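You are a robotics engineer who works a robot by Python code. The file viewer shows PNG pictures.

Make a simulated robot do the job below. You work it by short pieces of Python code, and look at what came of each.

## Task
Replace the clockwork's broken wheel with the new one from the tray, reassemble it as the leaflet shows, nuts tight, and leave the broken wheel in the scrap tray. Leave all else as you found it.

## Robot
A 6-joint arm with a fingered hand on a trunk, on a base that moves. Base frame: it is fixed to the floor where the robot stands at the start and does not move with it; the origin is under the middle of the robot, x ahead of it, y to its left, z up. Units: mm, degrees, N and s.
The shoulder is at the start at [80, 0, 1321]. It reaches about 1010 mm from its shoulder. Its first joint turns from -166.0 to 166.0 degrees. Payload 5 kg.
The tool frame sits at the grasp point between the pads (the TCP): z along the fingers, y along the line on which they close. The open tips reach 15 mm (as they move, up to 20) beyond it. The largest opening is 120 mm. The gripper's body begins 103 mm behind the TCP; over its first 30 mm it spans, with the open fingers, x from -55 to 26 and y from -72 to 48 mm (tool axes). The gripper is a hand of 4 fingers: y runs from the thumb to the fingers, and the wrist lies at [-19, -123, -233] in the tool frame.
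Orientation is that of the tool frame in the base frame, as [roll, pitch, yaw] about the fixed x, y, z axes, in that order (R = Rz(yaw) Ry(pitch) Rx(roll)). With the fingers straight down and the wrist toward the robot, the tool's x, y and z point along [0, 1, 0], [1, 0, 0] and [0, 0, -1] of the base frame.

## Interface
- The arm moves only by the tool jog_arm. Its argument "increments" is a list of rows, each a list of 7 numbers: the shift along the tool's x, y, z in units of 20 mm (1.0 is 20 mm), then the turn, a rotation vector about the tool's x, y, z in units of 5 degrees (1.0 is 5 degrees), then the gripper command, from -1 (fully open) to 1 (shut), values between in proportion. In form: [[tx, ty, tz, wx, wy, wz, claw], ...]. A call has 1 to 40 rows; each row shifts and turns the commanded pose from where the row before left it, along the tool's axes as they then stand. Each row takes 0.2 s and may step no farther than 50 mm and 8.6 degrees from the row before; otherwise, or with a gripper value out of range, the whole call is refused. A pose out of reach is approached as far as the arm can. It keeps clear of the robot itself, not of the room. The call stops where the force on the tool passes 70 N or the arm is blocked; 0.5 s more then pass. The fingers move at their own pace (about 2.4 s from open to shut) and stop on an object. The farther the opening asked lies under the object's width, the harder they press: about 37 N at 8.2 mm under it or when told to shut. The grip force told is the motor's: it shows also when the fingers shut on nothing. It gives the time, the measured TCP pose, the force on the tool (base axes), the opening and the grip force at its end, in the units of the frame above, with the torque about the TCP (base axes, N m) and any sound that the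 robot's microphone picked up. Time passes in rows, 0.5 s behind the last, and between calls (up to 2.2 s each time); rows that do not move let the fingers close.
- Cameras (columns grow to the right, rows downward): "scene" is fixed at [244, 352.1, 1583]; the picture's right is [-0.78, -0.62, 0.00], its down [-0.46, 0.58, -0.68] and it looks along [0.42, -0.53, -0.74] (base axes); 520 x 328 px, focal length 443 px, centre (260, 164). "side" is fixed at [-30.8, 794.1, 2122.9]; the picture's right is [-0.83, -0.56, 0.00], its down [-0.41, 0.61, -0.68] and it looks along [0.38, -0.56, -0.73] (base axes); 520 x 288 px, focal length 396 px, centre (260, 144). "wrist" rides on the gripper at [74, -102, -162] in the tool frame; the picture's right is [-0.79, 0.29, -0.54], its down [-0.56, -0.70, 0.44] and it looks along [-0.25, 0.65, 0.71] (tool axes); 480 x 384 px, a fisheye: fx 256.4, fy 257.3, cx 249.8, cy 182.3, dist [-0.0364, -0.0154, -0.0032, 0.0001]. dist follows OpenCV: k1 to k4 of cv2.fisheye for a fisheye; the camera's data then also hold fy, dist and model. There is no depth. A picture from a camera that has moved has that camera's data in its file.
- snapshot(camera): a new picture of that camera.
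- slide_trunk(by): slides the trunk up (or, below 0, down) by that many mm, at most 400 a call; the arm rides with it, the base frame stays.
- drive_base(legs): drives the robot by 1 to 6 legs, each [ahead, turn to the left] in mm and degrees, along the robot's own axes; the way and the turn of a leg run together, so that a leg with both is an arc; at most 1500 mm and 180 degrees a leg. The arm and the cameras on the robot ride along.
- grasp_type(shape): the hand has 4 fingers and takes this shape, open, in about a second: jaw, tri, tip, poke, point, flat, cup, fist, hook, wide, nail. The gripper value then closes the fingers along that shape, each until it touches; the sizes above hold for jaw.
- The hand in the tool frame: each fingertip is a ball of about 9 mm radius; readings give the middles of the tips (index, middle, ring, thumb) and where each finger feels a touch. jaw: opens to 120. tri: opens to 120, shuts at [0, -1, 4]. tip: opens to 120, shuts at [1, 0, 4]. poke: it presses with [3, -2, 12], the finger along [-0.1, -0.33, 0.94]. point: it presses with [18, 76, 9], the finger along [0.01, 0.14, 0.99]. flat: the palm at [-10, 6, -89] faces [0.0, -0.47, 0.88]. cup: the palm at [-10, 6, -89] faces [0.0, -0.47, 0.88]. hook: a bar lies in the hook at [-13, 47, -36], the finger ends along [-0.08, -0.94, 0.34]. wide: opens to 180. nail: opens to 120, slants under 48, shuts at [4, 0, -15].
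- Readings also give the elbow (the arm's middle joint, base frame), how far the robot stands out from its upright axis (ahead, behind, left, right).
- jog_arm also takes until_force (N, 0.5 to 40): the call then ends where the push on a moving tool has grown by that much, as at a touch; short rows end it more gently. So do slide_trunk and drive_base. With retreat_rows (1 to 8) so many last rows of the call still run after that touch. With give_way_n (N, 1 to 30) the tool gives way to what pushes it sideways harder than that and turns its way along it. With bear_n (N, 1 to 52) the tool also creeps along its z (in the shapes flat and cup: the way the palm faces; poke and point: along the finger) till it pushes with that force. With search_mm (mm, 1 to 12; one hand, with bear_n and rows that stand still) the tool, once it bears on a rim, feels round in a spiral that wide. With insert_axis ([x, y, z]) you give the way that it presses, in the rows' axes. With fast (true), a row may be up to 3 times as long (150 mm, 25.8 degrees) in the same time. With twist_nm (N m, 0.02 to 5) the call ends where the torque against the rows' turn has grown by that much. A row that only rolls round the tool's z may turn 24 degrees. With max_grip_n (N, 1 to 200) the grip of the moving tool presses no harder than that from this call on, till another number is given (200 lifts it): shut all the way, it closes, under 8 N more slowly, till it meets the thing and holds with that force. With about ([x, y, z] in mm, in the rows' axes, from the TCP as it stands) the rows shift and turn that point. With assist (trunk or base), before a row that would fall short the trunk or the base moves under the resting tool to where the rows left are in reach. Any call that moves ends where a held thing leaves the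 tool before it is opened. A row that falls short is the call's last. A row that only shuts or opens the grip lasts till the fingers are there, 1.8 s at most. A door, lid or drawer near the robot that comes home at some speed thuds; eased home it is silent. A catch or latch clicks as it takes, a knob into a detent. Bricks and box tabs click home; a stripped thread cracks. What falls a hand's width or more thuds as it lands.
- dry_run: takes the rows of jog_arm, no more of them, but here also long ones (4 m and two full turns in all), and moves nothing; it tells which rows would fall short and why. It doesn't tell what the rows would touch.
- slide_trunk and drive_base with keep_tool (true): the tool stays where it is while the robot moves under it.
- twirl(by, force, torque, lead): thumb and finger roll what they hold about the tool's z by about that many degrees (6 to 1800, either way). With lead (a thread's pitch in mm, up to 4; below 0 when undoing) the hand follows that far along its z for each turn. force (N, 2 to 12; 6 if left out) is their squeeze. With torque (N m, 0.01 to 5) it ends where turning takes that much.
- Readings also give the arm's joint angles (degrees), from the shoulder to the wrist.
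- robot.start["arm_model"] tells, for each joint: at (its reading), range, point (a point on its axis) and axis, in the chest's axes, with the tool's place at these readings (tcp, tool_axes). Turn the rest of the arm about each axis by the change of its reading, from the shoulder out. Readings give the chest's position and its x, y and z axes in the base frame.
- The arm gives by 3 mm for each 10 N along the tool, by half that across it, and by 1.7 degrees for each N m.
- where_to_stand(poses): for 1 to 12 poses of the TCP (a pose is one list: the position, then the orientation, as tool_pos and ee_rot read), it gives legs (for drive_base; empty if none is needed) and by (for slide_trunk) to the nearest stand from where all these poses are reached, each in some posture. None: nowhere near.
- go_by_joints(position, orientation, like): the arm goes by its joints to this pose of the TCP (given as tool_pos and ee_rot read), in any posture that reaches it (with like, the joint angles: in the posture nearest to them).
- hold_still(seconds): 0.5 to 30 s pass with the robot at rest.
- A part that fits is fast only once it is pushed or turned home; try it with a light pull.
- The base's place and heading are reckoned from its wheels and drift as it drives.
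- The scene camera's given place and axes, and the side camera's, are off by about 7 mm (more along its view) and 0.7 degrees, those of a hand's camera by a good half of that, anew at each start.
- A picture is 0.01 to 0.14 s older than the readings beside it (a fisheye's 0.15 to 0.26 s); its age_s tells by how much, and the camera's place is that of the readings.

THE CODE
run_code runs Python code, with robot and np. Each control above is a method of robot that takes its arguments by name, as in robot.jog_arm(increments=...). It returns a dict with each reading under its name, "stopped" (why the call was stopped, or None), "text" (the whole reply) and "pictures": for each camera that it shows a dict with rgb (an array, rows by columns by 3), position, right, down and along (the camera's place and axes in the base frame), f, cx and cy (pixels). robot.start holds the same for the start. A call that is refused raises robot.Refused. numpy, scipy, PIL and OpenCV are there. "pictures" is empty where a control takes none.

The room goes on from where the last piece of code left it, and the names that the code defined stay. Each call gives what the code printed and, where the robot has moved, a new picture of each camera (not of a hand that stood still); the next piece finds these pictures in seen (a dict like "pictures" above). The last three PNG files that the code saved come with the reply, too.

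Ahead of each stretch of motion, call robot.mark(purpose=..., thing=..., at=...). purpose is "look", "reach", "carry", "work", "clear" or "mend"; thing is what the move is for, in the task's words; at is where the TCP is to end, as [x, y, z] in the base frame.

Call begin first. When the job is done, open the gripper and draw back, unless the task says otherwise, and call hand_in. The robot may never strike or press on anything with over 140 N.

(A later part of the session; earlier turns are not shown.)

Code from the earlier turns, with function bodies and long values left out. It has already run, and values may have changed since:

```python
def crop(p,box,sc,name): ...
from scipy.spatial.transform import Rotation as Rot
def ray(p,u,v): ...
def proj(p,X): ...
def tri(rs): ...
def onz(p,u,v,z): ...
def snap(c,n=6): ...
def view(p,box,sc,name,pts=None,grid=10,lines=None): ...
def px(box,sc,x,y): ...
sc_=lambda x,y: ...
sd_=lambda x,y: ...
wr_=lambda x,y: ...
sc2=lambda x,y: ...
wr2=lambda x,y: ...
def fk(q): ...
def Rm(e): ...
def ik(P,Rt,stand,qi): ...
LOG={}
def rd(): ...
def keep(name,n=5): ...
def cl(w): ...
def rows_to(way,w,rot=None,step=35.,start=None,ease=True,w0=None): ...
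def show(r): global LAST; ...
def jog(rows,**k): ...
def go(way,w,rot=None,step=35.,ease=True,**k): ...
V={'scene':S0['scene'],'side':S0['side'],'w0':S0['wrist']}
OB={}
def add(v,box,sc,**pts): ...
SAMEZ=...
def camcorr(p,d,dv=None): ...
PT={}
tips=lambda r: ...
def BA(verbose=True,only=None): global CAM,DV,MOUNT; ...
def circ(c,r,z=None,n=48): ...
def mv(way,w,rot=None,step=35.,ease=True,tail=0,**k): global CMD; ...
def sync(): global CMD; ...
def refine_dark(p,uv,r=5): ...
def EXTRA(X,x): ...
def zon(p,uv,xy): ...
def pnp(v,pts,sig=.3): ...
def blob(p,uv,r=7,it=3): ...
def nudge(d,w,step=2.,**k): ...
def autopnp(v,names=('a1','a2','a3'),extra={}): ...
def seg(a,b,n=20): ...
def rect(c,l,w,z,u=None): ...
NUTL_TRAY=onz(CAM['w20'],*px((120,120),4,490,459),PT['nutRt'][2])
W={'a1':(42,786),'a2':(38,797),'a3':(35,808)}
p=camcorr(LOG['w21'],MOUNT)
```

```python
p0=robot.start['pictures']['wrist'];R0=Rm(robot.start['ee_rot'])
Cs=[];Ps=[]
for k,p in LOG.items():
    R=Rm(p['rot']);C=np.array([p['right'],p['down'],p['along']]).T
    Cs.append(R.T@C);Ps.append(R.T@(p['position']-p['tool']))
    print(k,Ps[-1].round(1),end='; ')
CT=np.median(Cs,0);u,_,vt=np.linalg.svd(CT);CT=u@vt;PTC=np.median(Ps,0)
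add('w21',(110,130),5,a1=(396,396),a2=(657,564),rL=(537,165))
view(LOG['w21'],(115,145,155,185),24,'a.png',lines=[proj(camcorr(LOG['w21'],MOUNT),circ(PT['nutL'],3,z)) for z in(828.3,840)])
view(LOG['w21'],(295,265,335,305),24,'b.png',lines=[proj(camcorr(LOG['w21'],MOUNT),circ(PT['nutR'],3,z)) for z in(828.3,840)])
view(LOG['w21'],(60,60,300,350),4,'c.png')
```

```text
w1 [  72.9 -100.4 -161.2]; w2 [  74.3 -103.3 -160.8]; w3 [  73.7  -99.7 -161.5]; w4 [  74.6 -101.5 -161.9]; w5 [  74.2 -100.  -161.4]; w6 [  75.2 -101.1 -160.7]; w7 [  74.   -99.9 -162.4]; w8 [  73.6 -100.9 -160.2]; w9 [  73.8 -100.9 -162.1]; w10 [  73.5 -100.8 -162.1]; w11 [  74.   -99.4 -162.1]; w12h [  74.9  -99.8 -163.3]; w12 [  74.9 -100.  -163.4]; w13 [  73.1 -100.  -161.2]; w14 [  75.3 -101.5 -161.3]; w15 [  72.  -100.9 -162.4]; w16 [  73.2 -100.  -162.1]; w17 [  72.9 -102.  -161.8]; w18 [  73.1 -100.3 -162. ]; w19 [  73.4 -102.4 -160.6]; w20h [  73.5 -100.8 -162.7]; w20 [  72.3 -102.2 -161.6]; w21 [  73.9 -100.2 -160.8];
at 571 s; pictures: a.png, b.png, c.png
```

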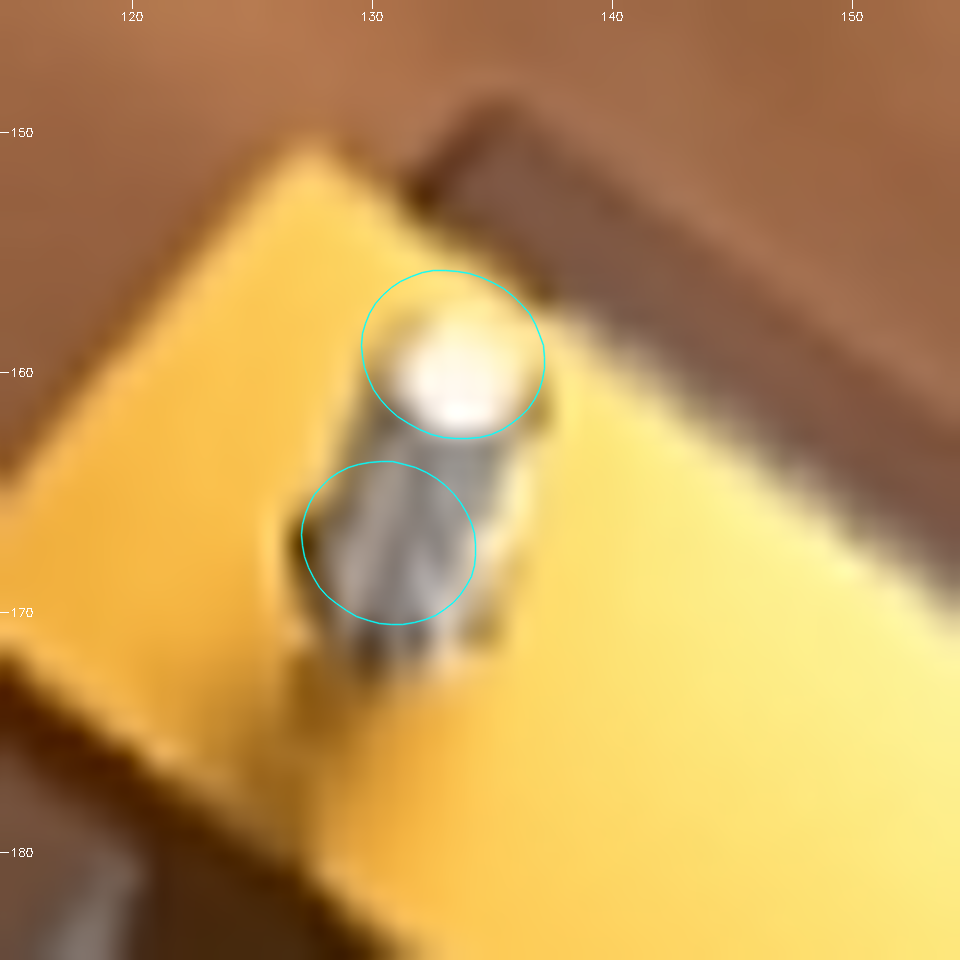

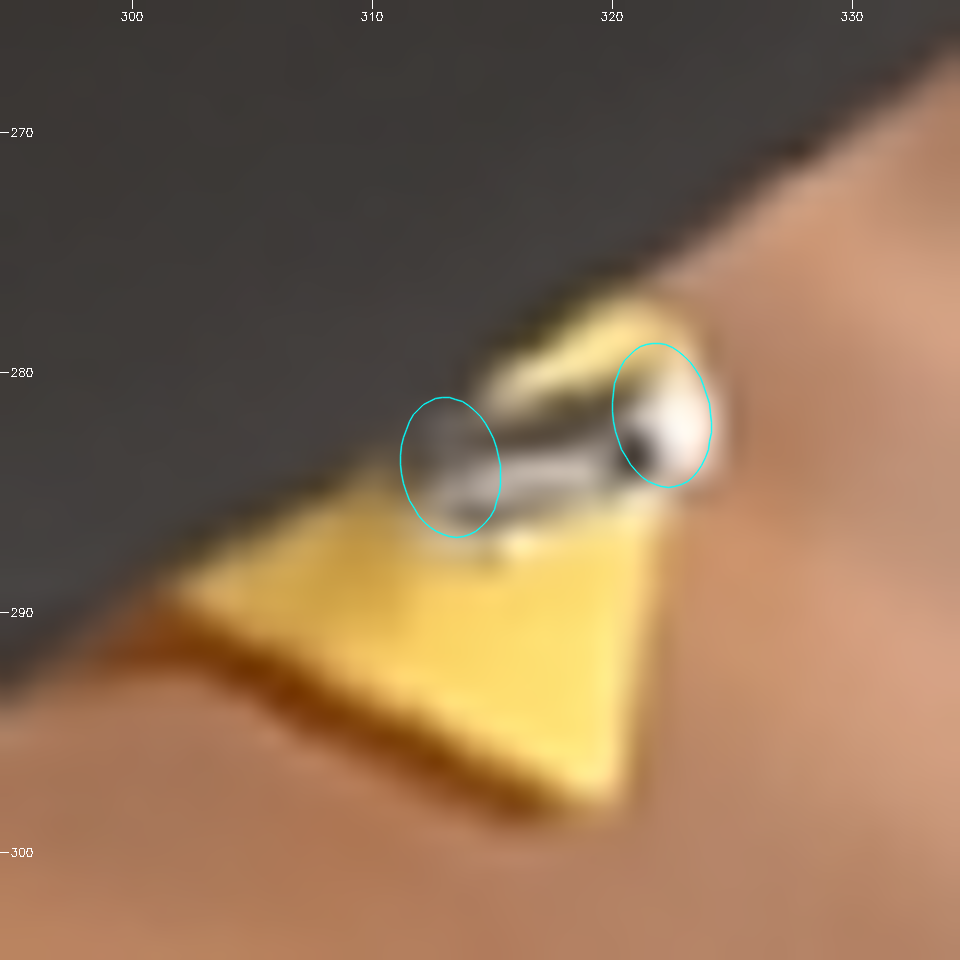

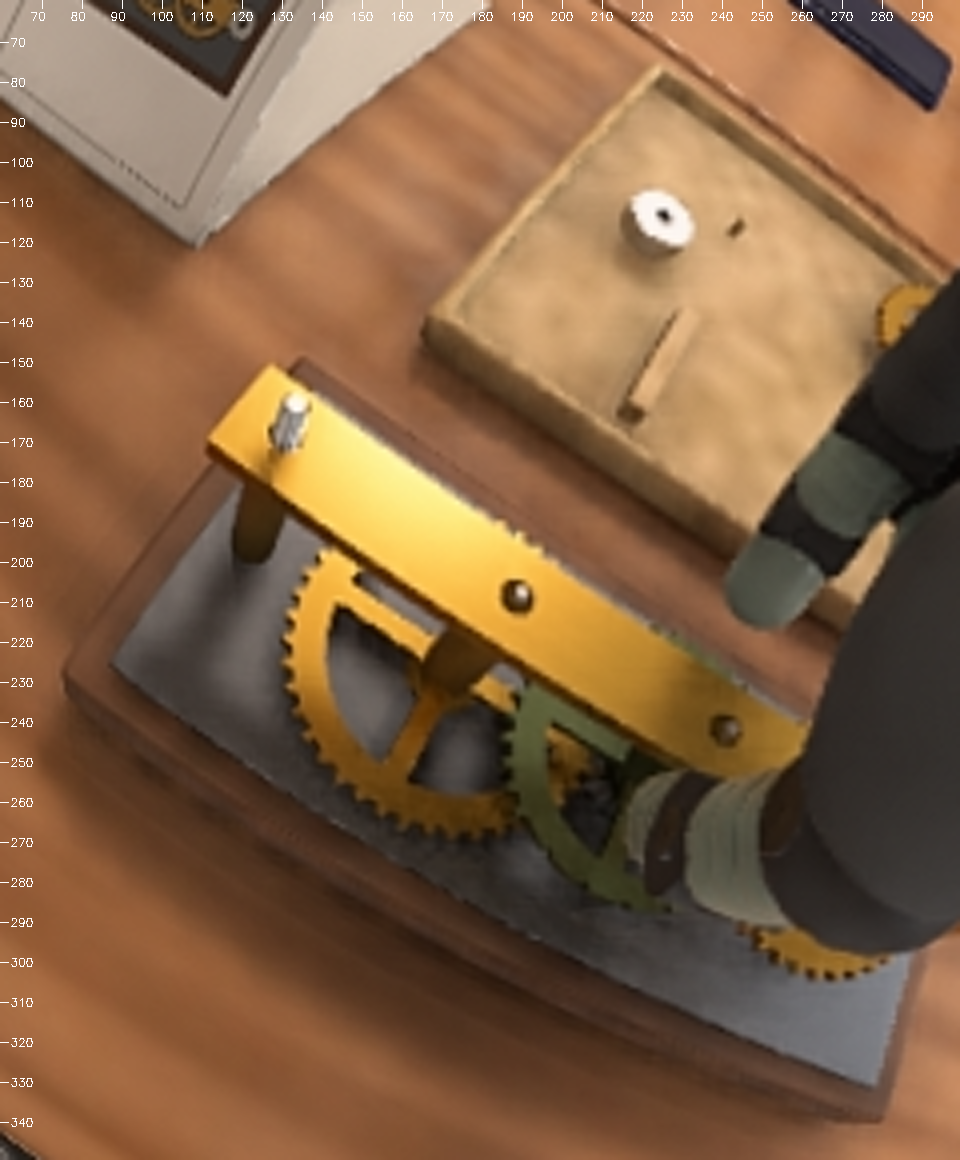

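```python
Cm=np.mean(Cs,0);u,_,vt=np.linalg.svd(Cm);CT=u@vt;PTC=np.mean(Ps,0);print(PTC,np.std(Ps,0))
def fuse(p):
    if 'raw' in p: return p
    p['raw']={k:np.array(p[k]) for k in('position','right','down','along','tool','rot')}
    C=np.array([p['right'],p['down'],p['along']]).T;R1=Rot.from_matrix(C@CT.T);R2=Rot.from_matrix(Rm(p['rot']))
    t1=p['position']-R1.as_matrix()@PTC;t2=p['tool']
    R=R2*Rot.from_rotvec((R2.inv()*R1).as_rotvec()/2);p['dif']=np.r_[t1-t2,np.degrees((R2.inv()*R1).as_rotvec())]
    p['tool']=(t1+t2)/2;p['rot']=R.as_euler('xyz',degrees=True);Rr=R.as_matrix()
    p['position']=p['tool']+Rr@PTC;p['right'],p['down'],p['along']=(Rr@CT).T;return p
for p in list(LOG.values())+[V['w0']]: fuse(p)
print(np.std([p['dif'] for p in LOG.values()],0))
_keep=keep
def keep(name,n=5): return fuse(_keep(name,n))
add('w21',(60,60),4,plNL=(111,664),plNR=(876,1087),pinL=(737,228))
BA(only=['a1','a2','a3','nutL','nutR','new','pinR','nutRt','plNR'])
print({v:d[:3].round(1).tolist() for v,d in DV.items()})
print(LOG['w21']['tool']+DV['w21'][:3])
```

```text
[  73.75209281 -100.78614804 -161.72287764] [0.84728263 0.96425383 0.8062234 ]
[0.90766249 0.83151667 0.80594888 0.08723576 0.08474708 0.07165909]
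a1 [ 661.5 -259.   828.3] [0.4 0.4 0.7]
a2 [ 652.7 -309.3  828.3] [0.4 0.4 0.7]
a3 [ 644.5 -355.6  828.4] [0.3 0.3 0.7]
new [ 867.2 -406.6  802.6] [0.6 0.5 0.9]
nutL [ 671.1 -204.   841.9] [0.5 0.5 0.8]
nutR [ 637.1 -396.9  842.1] [0.4 0.4 0.8]
nutRt [ 774.4 -514.8  772.7] [0.7 0.8 1.2]
pinR [ 851.3 -505.3  762.5] [0.7 0.6 1. ]
plNR [ 590.  -401.3  776.3] [0.4 0.4 0.8]
mount [ 4.32  3.07  3.97  0.04  0.08 -0.23] [0.55 0.56 0.7  0.09 0.09 0.08] cost 75.5 261
{'w12': [0.06, -0.12, 0.18, 0.02, -0.02, 0.02], 'w13': [1.02, -1.22, 1.61, -0.14, 0.03, 0.05], 'w20': [-0.06, 0.32, -0.62, 0.11, -0.0, -0.02], 'w21': [0.56, 0.55, 0.06, 0.11, -0.01, -0.1]}
{'w0': {'trNR': [0.7, -1.1]}, 'w1': {'trNR': [1.4, -0.5], 'trNL': [-0.2, -0.8]}, 'w5': {'trNR': [0.1, 1.0]}, 'w13': {'rL': [0.8, 0.6]}, 'tipw2': array([-2. ,  2.4]), 'tipw3': array([-0.1,  1. ])}
{'w0': [-4.3, -2.8, 0.4], 'w2': [-0.1, -0.1, -0.4], 'w1': [-0.2, -0.1, 0.1], 'w3': [-0.6, -0.4, 0.2], 'w4': [-0.8, -0.4, -0.0], 'w5': [-0.3, -0.5, -0.0], 'w6': [0.2, 0.2, -0.2], 'w7': [0.1, 0.5, 0.0], 'w8': [0.2, 0.0, -0.2], 'w11': [0.1, 1.2, -0.3], 'w12': [0.1, -0.1, 0.2], 'w13': [1.0, -1.2, 1.6], 'w20': [-0.1, 0.3, -0.6], 'w21': [0.6, 0.6, 0.1]}
[ 653.68164032 -302.43846672  842.63154915]
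at 571 s; pictures: none, as the robot has not moved
```

```python
CMD=[np.array([653.8,-302.0,841.8]),np.array([180,0.0,80.1])]
mv([654.1,-300.5,828.2],34,rot=[180,0,80.06],step=4,ease=False,tail=1)
keep('w22');c=autopnp('w22',names=('a1','a2'));print(LOG['w22']['tool'],LOG['w22']['rot'])
view(c,(110,130,370,330),5,'a.png',pts=proj(c,[PT[k] for k in('a1','a2','nutL','nutR')]))
```

```text
time: 572.6 | tool_pos: [653.7, -299.1, 826.2] | ee_rot: [-179.8, 0.0, 79.7] | wrist_force: [-0.5, 0.5, 0.9] | ft_torque: [0.01, -0.03, 0.01] | width: 32.6 | finger_force: 0.1 | fingertips: [[-0.3, 26.0, 5.0], [-11.1, -4.7, -55.9], [-32.8, -8.7, -65.6], [0.0, -27.1, 3.9]] | joint angles: [29.9, 5.1, 0.0, 115.7, 18.6, -88.5, -27.1] | joints allow a turn about the tool's z of: [100.0, -60.0]
   read-cmd [-0.4  1.4 -2. ] stopped: None
pnp w22 dv [-0.3   0.1   0.26 -0.   -0.   -0.03] true [ 652.8 -298.7  826.4] res [[-0.2, -0.2], [0.2, 0.3]]
[ 653.06327194 -298.76577703  826.14774892] [-1.79819885e+02 -3.90713894e-02  7.97182149e+01]
at 573 s; pictures: scene, wrist, side, a.png
```

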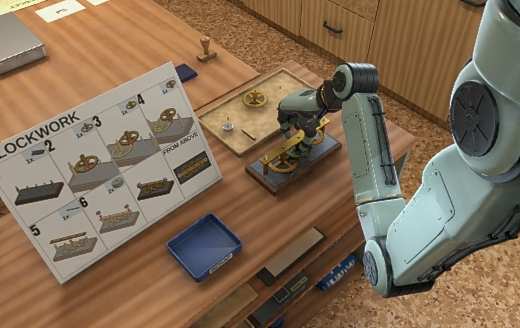

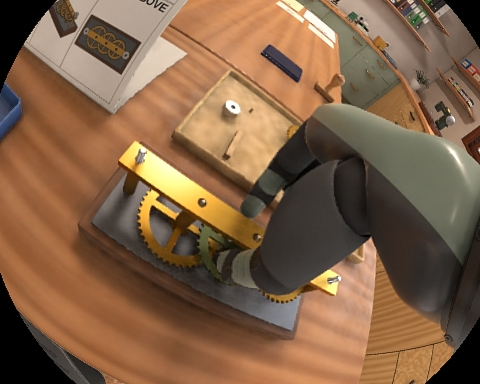

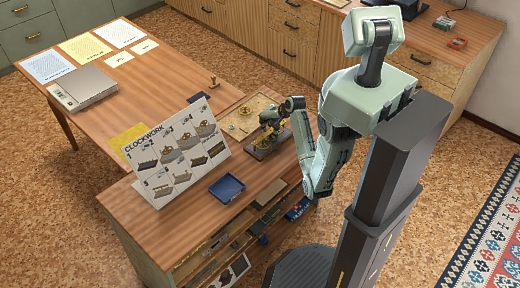

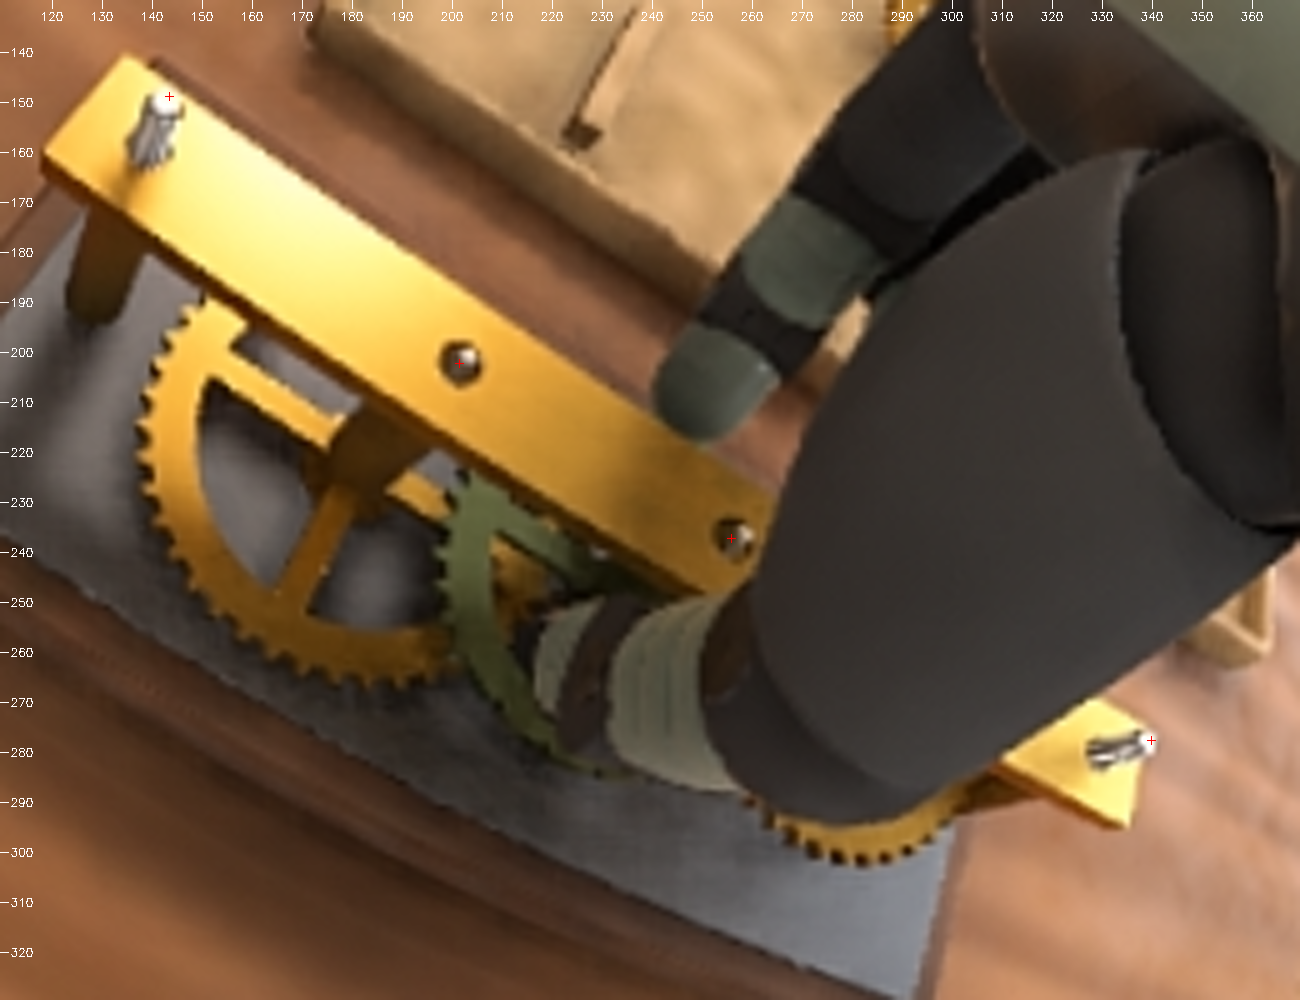

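```python
CMD=[np.array([653.5,-298.8,826.3]),np.array([180.1,0.0,79.85])]
mv([654.2,-300.2,828.2],33,rot=[180,0,80.06],step=1,ease=False,tail=1)
keep('w23');c=autopnp('w23',names=('a1','a2'));print(LOG['w23']['tool'],LOG['w23']['rot'])
```

```text
time: 573.4 | tool_pos: [654.4, -299.2, 829.1] | ee_rot: [-179.9, 0.1, 80.2] | wrist_force: [-0.2, -0.3, 0.4] | ft_torque: [0.02, 0.0, 0.0] | width: 31.2 | finger_force: 0.1 | fingertips: [[0.6, 25.8, 5.2], [-11.1, -4.7, -55.9], [-32.8, -8.7, -65.6], [-0.1, -25.9, 3.3]] | joint angles: [30.0, 5.6, 0.0, 115.5, 19.0, -89.0, -27.6] | joints allow a turn about the tool's z of: [100.0, -60.0]
   read-cmd [0.2 1.  0.9] stopped: None
pnp w23 dv [-0.54 -0.75  0.06  0.03 -0.   -0.05] true [ 654.1 -299.9  828.6] res [[0.1, -0.1], [-0.0, 0.3]]
[ 654.63798206 -299.16724242  828.50760107] [-1.79892689e+02  2.64303818e-02  8.02032403e+01]
at 573 s; pictures: scene, wrist, side
```

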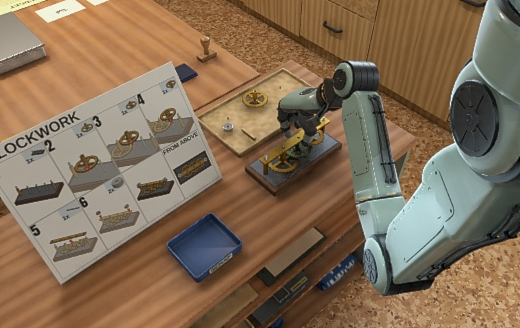

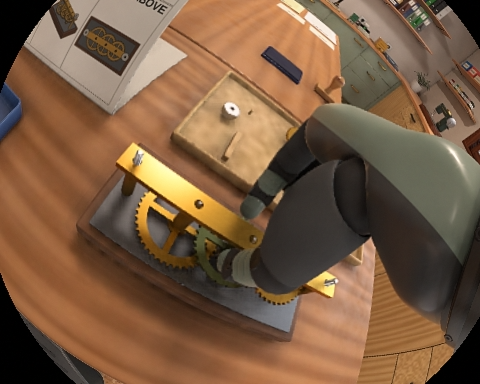

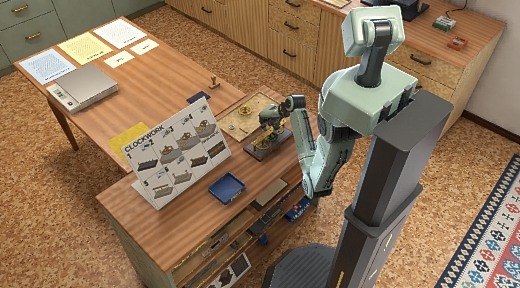

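```python
robot.mark(purpose="work",thing="clockwork's bridge",at=[654,-300,828.5])
jog([[0,0,0,0,0,0,1]]*3,max_grip_n=12)
keep('w24');c=autopnp('w24',names=('a1','a2'));print(LOG['w24']['tool'],LOG['w24']['rot'])
view(c,(110,130,370,330),5,'a.png',pts=proj(c,[PT[k] for k in('a1','a2','nutL','nutR')]))
```

```text
time: 575.3 | tool_pos: [654.3, -299.3, 829.1] | ee_rot: [-179.9, 0.1, 80.1] | wrist_force: [-1.3, 0.1, 0.1] | mean force: [-0.01, -0.16, 0.2] | ft_torque: [0.0, -0.02, -0.04] | width: 14.4 | finger_force: 12.6 | fingertips: [[1.9, 17.0, 4.8], [-11.1, -3.6, -67.1], [-33.5, -6.7, -74.1], [0.0, -19.1, 4.3]] | touch: [[1.9, 10.6, 4.7], -, -, [-0.1, -10.9, 3.3]] | joint angles: [30.0, 5.6, 0.0, 115.5, 18.9, -88.9, -27.5] | joints allow a turn about the tool's z of: [100.0, -60.0]
pnp w24 dv [ 0.29 -0.25 -0.75  0.05 -0.01 -0.03] true [ 654.8 -299.5  827.8] res [[1.4, 0.1], [-7.3, -0.1]]
[ 654.51059284 -299.24898682  828.51159834] [-1.79892996e+02  2.91210931e-02  8.01040998e+01]
at 575 s; pictures: scene, wrist, side, a.png
```

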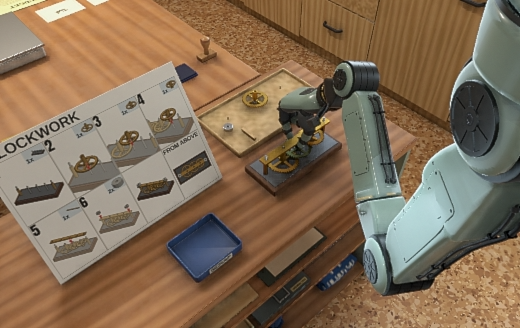

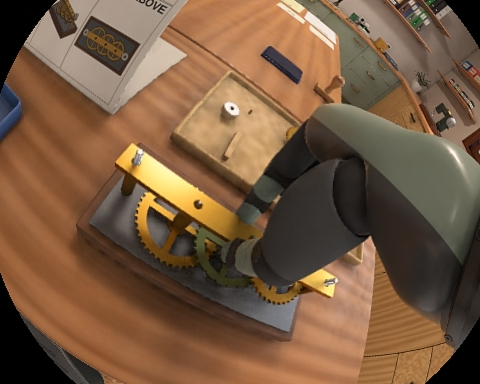

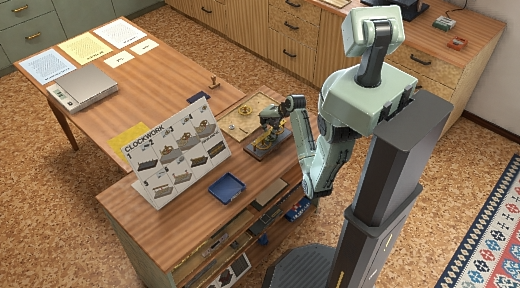

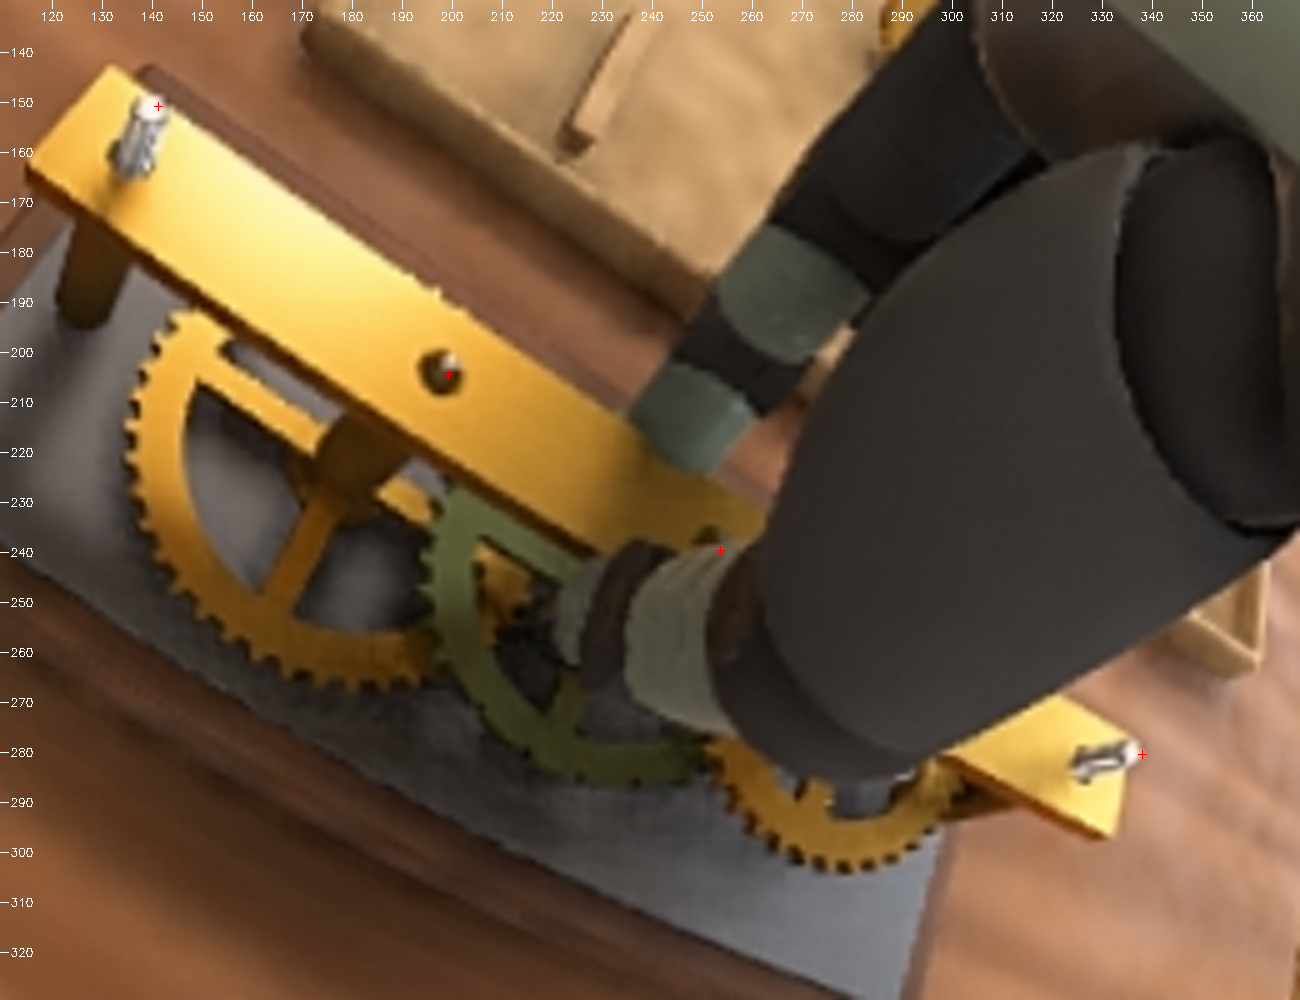

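```python
robot.mark(purpose="carry",thing="clockwork's bridge",at=[788,-359,771])
RB=[180,0,80.06]
mv([654.2,-300.2,852],0,rot=RB,step=2.5,ease=False,until_force=8)
keep('w25');c=camcorr(LOG['w25'],MOUNT);print(LOG['w25']['tool'],LOG['w25']['rot'])
view(c,(100,130,360,330),5,'a.png',pts=proj(c,[PT[k] for k in('a1','a2','nutL','nutR')]))
```

```text
time: 577.7 | tool_pos: [654.4, -300.2, 852.5] | ee_rot: [-179.9, 0.1, 80.2] | wrist_force: [0.7, 0.0, -2.4] | ft_torque: [0.0, -0.01, -0.02] | width: 15.3 | finger_force: 11.7 | fingertips: [[1.9, 17.0, 4.8], [-10.8, -2.4, -69.1], [-32.4, -5.0, -78.2], [-0.2, -18.9, 2.9]] | touch: [[1.5, 10.5, 4.3], -, -, [1.6, -10.9, 3.9]] | joint angles: [30.1, 7.3, 0.0, 118.0, 19.0, -92.8, -26.3] | joints allow a turn about the tool's z of: [90.0, -50.0]
   read-cmd [0.2 0.  0.5] stopped: None
[ 655.21057807 -300.74639795  852.85813552] [-1.79881336e+02  4.23042057e-02  8.02427348e+01]
at 578 s; pictures: scene, wrist, side, a.png
```

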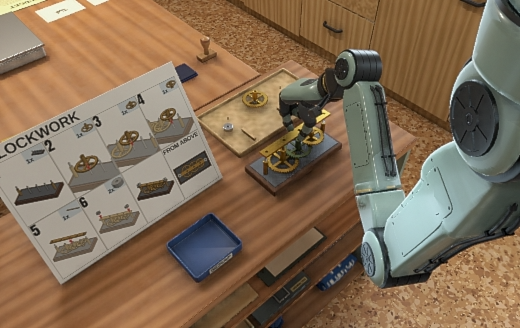

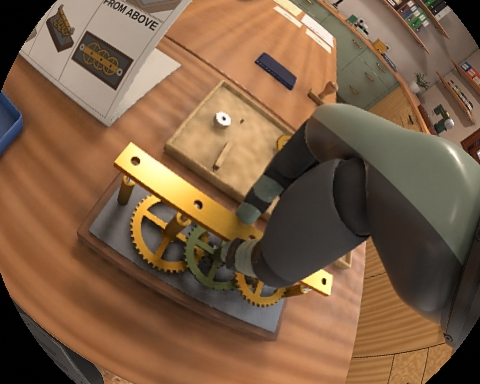

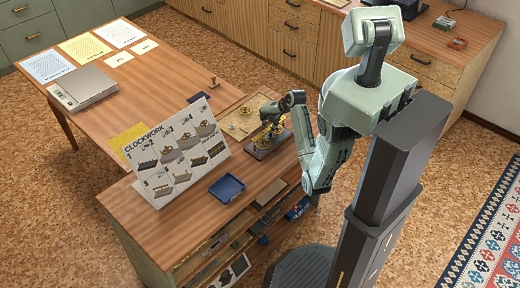

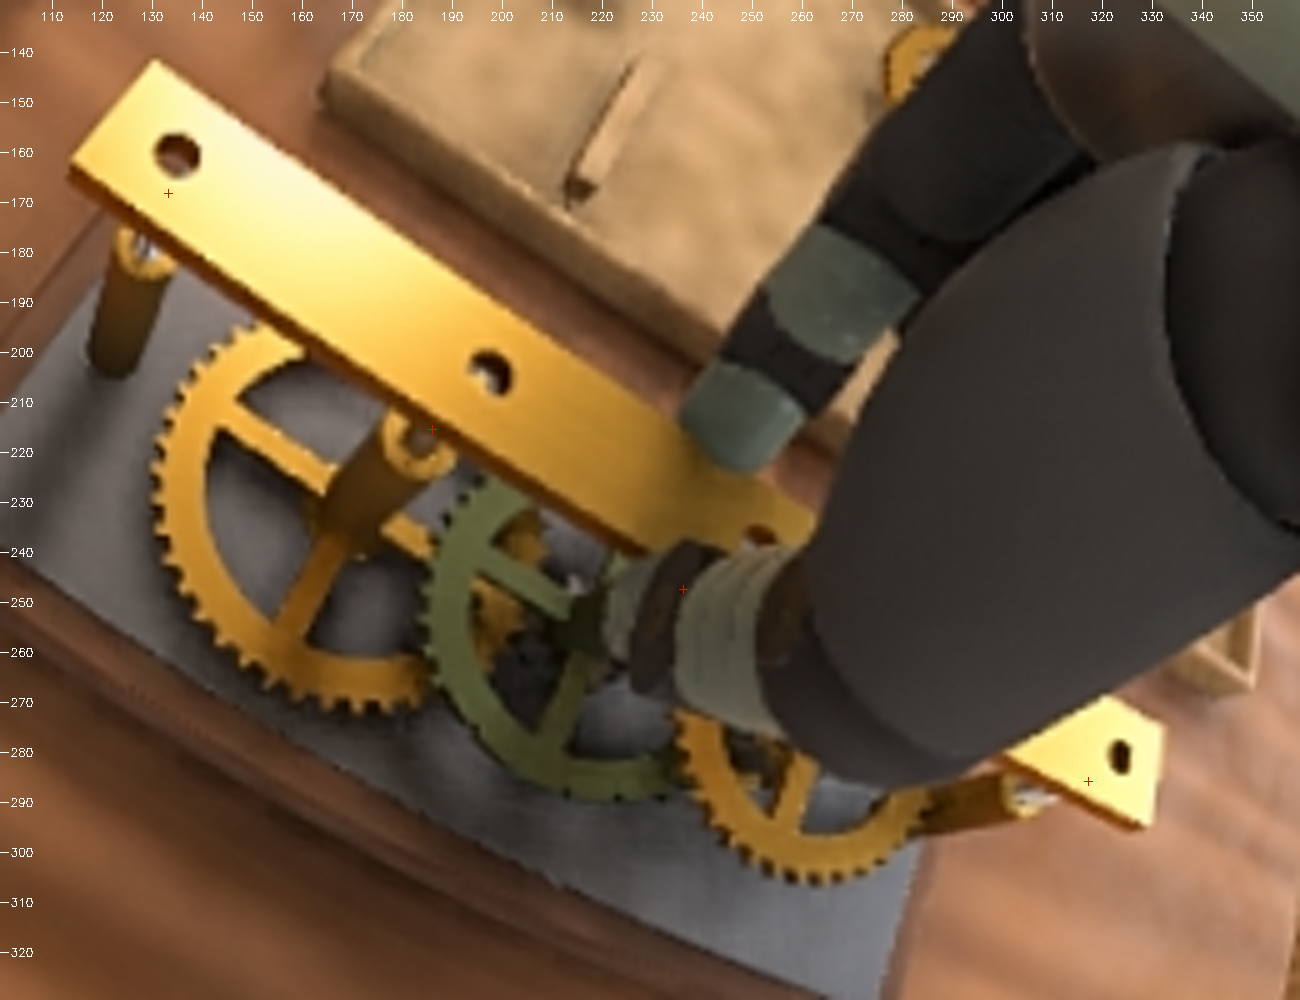

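```python
robot.mark(purpose="carry",thing="clockwork's bridge",at=[793,-360,773.5])
mv([[660,-303,858],[720,-330,850],[780,-355,815],[793,-360.2,795],[793,-360.2,782]],0,rot=[180,0,80.5],step=22,tail=1)
mv([793,-360.2,768],0,rot=[180,0,80.5],step=1,ease=False,until_force=3)
keep('w26');c=camcorr(LOG['w26'],MOUNT);print(LOG['w26']['tool'],LOG['w26']['rot'])
view(c,(100,100,380,330),4,'a.png')
```

```text
time: 580.3 | tool_pos: [792.9, -359.6, 781.5] | ee_rot: [-179.8, 0.0, 80.2] | wrist_force: [-0.1, 0.8, -3.0] | ft_torque: [0.01, -0.01, -0.02] | width: 15.1 | finger_force: 12.2 | fingertips: [[1.9, 17.0, 4.8], [-10.8, -2.4, -69.1], [-32.4, -5.0, -78.2], [0.7, -19.2, 4.2]] | touch: [[2.3, 10.7, 4.7], -, -, [1.8, -11.1, 4.0]] | joint angles: [24.7, 23.2, 0.0, 82.2, 16.9, -72.7, -27.7] | joints allow a turn about the tool's z of: [130.0, -70.0]
   read-cmd [-0.1  0.6 -0.5] stopped: None
time: 583.0 | tool_pos: [793.2, -360.6, 775.8] | ee_rot: [-179.7, -0.2, 80.7] | wrist_force: [-1.0, 0.4, -0.9] | ft_torque: [0.04, -0.01, 0.01] | width: 15.0 | finger_force: 12.4 | fingertips: [[1.9, 17.0, 4.8], [-10.8, -2.4, -69.1], [-32.4, -5.0, -78.2], [0.7, -19.2, 4.2]] | touch: [[1.9, 10.1, 5.6], -, -, [0.8, -12.7, 4.7]] | joint angles: [24.8, 23.4, 0.0, 80.8, 17.3, -71.6, -28.7] | joints allow a turn about the tool's z of: [130.0, -70.0] | stopped in row 11: the force on the tool changed by as much as was asked; the commanded pose now lies on the row's line, as far along as the tool got
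   read-cmd [0. 0. 0.] stopped: stopped in row 11: the force on the tool changed by as much as was asked; the commanded pose now lies on the row's line, as far along as the tool got
[ 794.0048554  -360.78012899  775.66710496] [-1.79810434e+02 -1.40421122e-01  8.07487196e+01]
at 583 s; pictures: scene, wrist, side, a.png
```

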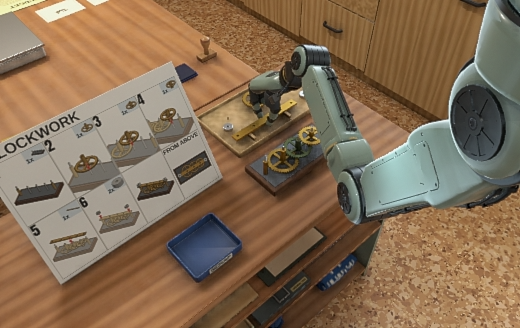

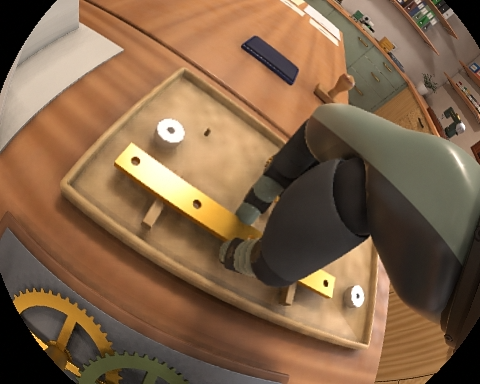

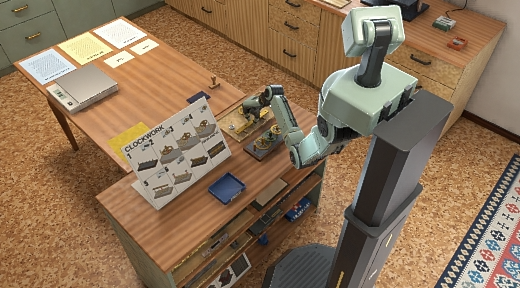

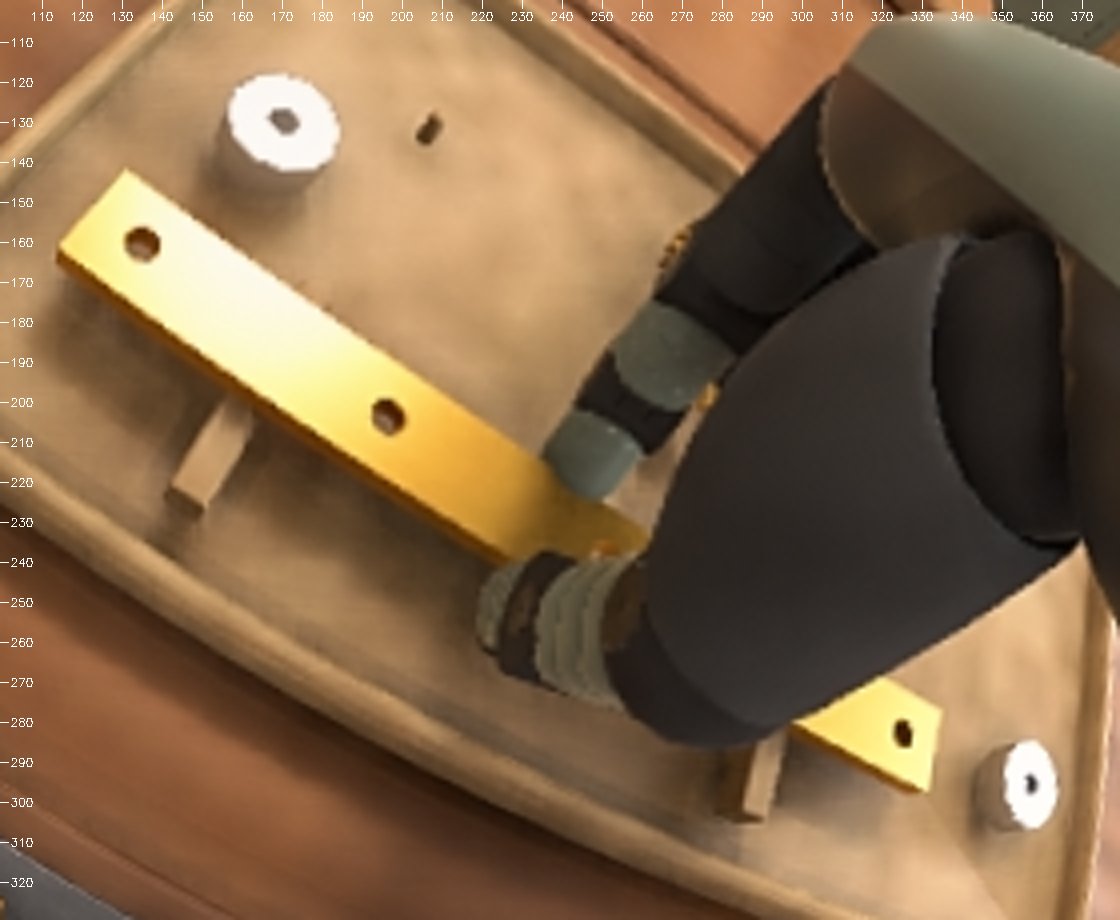

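```python
robot.mark(purpose="clear",thing="clockwork's bridge",at=[793,-360,800])
jog([[0,0,0,0,0,0,cl(31)]])
keep('w27');c=camcorr(LOG['w27'],MOUNT);print(LOG['w27']['tool'],LOG['w27']['rot'])
view(c,(100,100,380,330),4,'a.png')
```

```text
time: 584.7 | tool_pos: [793.2, -360.7, 775.7] | ee_rot: [-179.7, -0.2, 80.7] | wrist_force: [0.2, 0.8, 0.8] | mean force: [-0.01, 0.04, -0.11] | ft_torque: [0.0, -0.01, -0.02] | width: 31.5 | finger_force: 0.1 | fingertips: [[1.8, 25.2, 5.5], [-10.6, -3.8, -57.7], [-33.4, -7.9, -65.7], [0.1, -25.8, 3.8]] | joint angles: [24.8, 23.5, 0.0, 80.7, 17.3, -71.5, -28.7] | joints allow a turn about the tool's z of: [130.0, -70.0]
[ 794.05730262 -360.86831591  775.56196176] [-1.79810449e+02 -1.44452472e-01  8.07490902e+01]
at 585 s; pictures: scene, wrist, side, a.png
```

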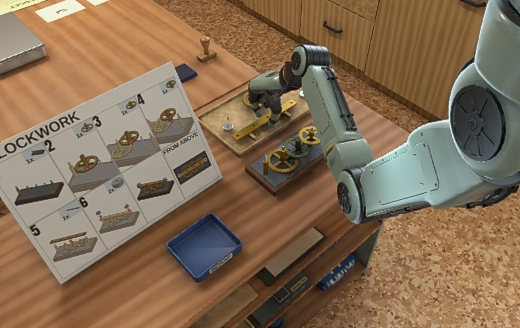

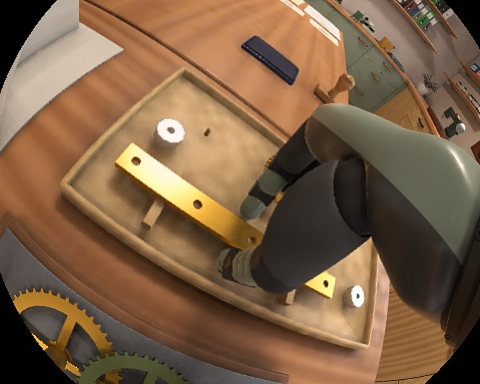

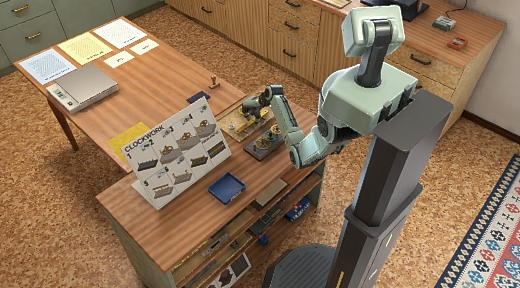

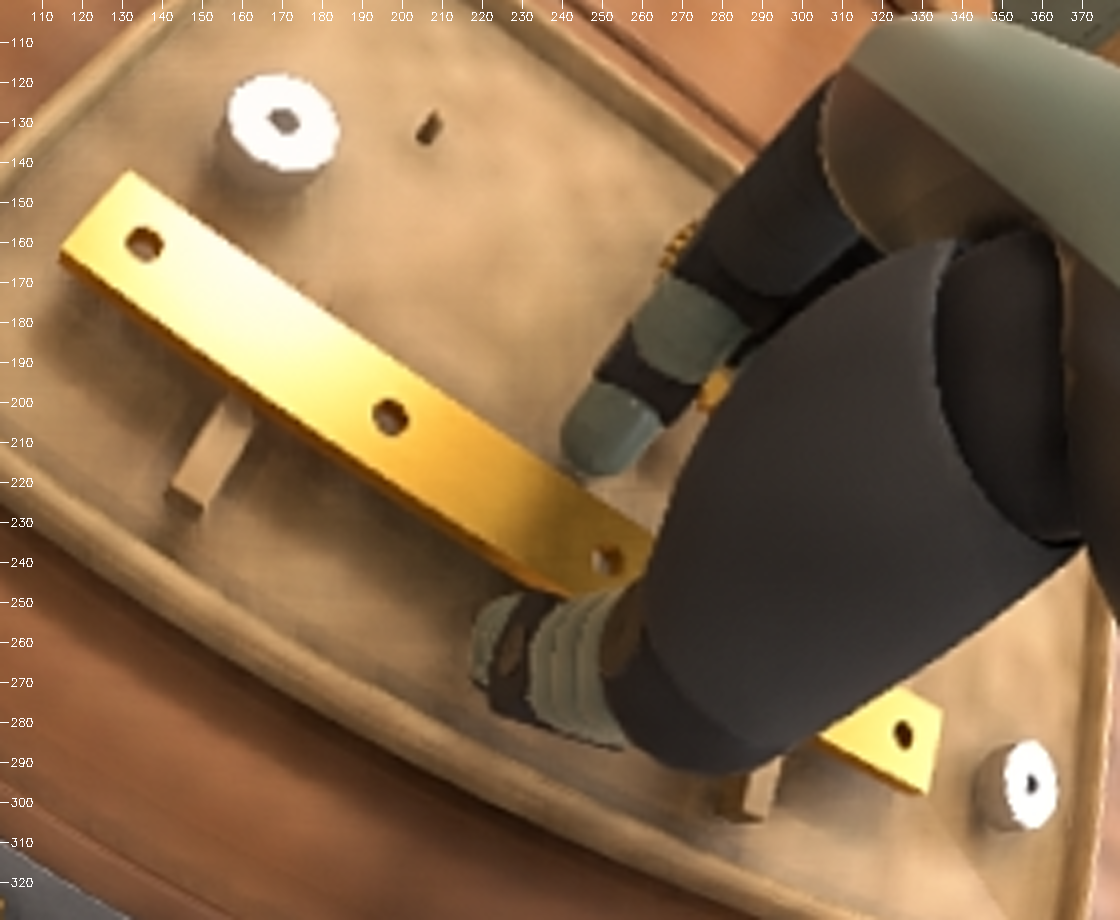

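```python
CMD=[np.array([793.6,-360.6,775.3]),np.array([180.1,-0.05,80.6])]
robot.mark(purpose="reach",thing="top wheel",at=[644.7,-356.5,822])
mv([[793.6,-360.6,798],[770,-360,828],[700,-358,856],[655,-356.8,857],[644.7,-356.5,849],[644.7,-356.5,839]],26,step=25,tail=1)
keep('w28');c=camcorr(LOG['w28'],MOUNT);print(LOG['w28']['tool'],LOG['w28']['rot'])
view(c,(60,110,320,320),5,'a.png',pts=proj(c,[np.r_[PT[k][:2],822.3] for k in('a1','a2','a3')]))
```

```text
time: 587.3 | tool_pos: [644.8, -355.4, 837.5] | ee_rot: [179.9, -0.1, 79.7] | wrist_force: [-0.3, -0.2, 0.2] | ft_torque: [0.03, -0.01, -0.01] | width: 25.7 | finger_force: 0.1 | fingertips: [[1.3, 21.5, 4.6], [-10.8, -4.0, -56.2], [-33.4, -7.9, -65.7], [-0.4, -24.4, 4.1]] | joint angles: [36.6, 10.3, 0.0, 111.2, 22.3, -90.9, -32.3] | joints allow a turn about the tool's z of: [110.0, -60.0]
   read-cmd [ 0.1  1.1 -1.5] stopped: None
[ 644.54326738 -355.54350133  838.79777149] [ 1.79856048e+02 -9.39540639e-02  7.96828986e+01]
at 587 s; pictures: scene, wrist, side, a.png
```

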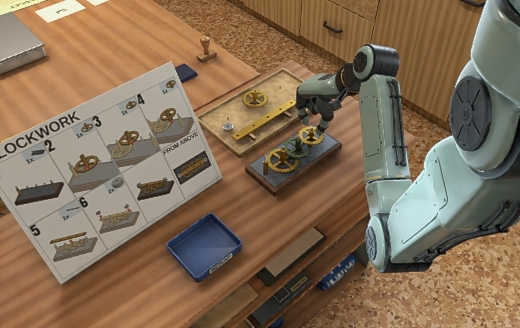

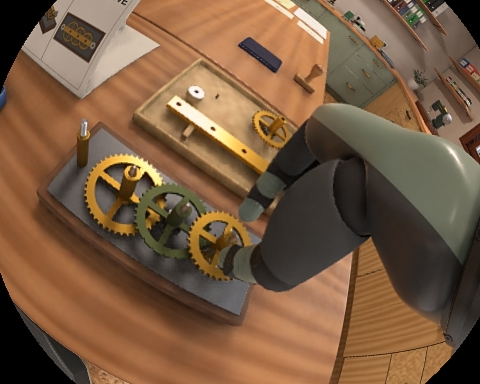

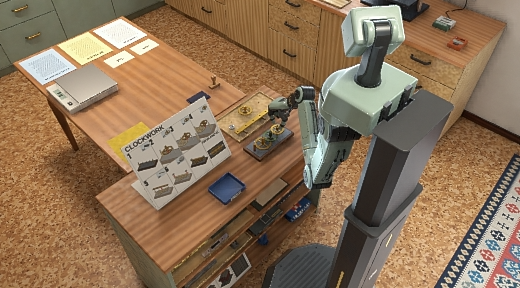

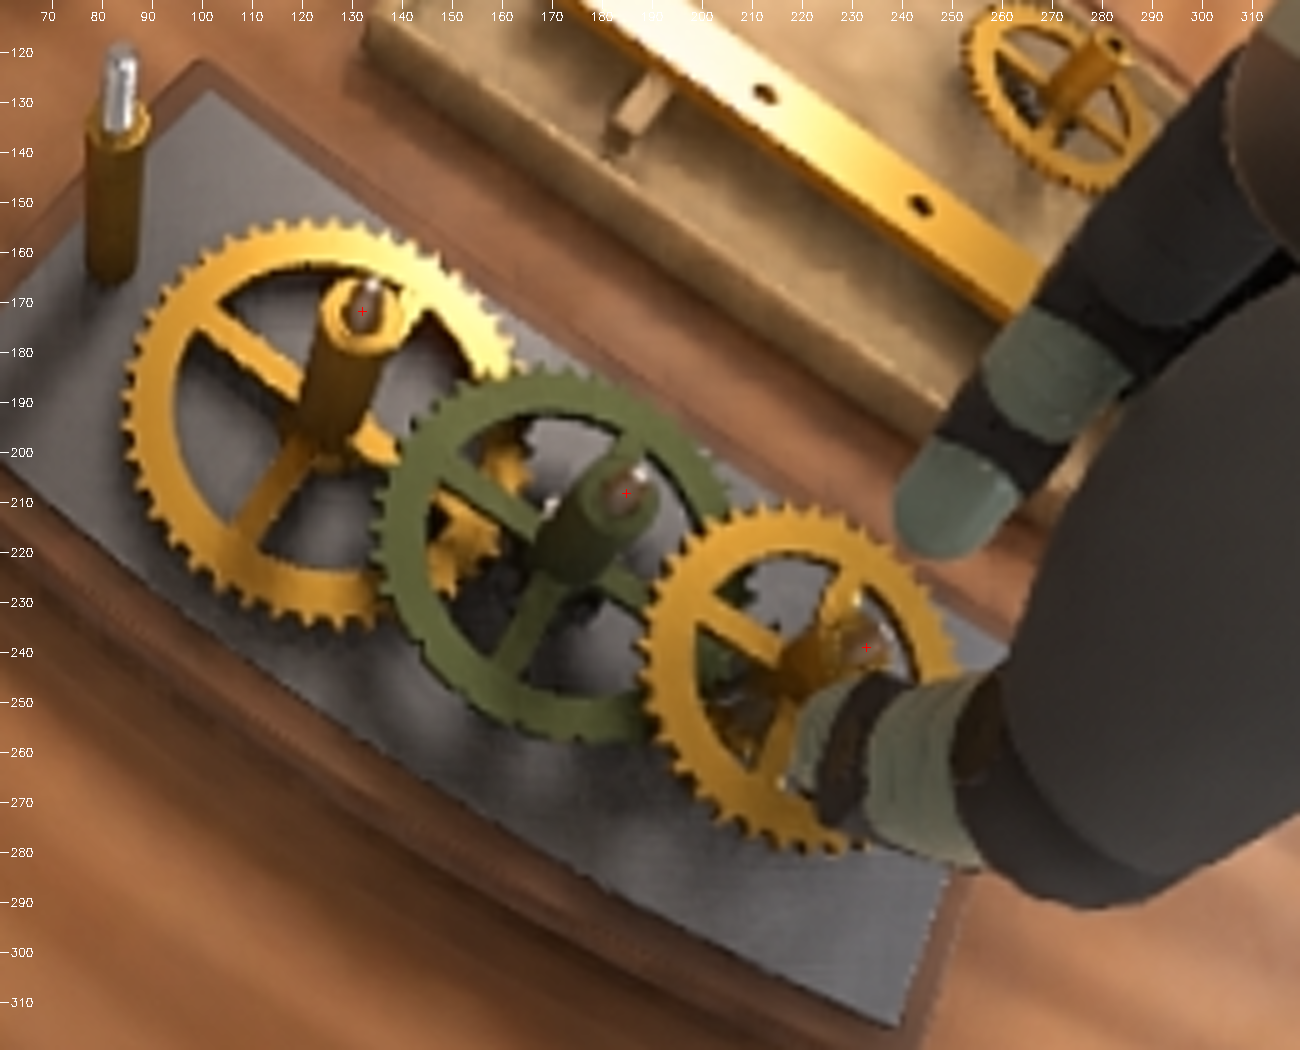

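```python
add('w28',(60,110),5,plNR=(897,1027),plFL=(209,90),new=(1114,45))
OB[('plFL','w7')]=px((0,60),5,181,419);OB[('plFL','w13')]=px((170,170),8,320,345);SAMEZ[2].append('plFL')
view(LOG['w28'],(35,180,65,210),10,'c.png')
BA(only=['a1','a2','a3','nutL','nutR','new','pinR','plFL','plNR'])
c=CAM['w28'];print(LOG['w28']['tool']+DV['w28'][:3])
L=[proj(c,circ(PT[k],r,z)) for k in('a1','a2','a3') for r,z in((6.2,822.3),(2.2,829))]
view(c,(115,155,205,230),13,'a.png',lines=L)
view(c,(185,205,260,285),13,'b.png',lines=L+[proj(c,circ(PT['a3'],32.5,807.5))])
```

```text
a1 [ 661.6 -259.   828.3] [0.4 0.4 0.7]
a2 [ 652.8 -309.2  828.3] [0.4 0.4 0.7]
a3 [ 644.6 -355.5  828.4] [0.3 0.3 0.7]
new [ 867.1 -406.7  802.6] [0.6 0.5 0.9]
nutL [ 671.2 -204.   841.9] [0.5 0.5 0.8]
nutR [ 637.1 -396.8  842.1] [0.4 0.4 0.8]
pinR [ 851.3 -505.3  762.6] [0.7 0.6 1. ]
plFL [ 718.1 -201.2  776.3] [0.6 0.5 0.8]
plNR [ 590.  -401.2  776.3] [0.4 0.4 0.8]
mount [ 4.23  3.16  3.82  0.07  0.11 -0.25] [0.55 0.56 0.7  0.09 0.09 0.08] cost 84.9 269
{'w13': [1.09, -1.17, 1.66, -0.1, -0.03, 0.03], 'w20': [-0.1, 0.33, -0.7, 0.12, -0.0, -0.02], 'w21': [0.63, 0.58, -0.04, 0.13, -0.01, -0.12], 'w28': [-0.29, -0.18, 1.19, -0.1, -0.09, 0.3]}
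{'w0': {'trNR': [0.7, -1.2]}, 'w1': {'trNR': [1.4, -0.5], 'trNL': [-0.2, -0.8]}, 'w5': {'trNR': [0.1, 1.0]}, 'w13': {'rL': [0.8, 0.7]}, 'tipw2': array([-2. ,  2.5]), 'tipw3': array([-0.1,  1. ])}
[ 644.25709989 -355.71999628  839.99129103]
at 587 s; pictures: c.png, a.png, b.png
```

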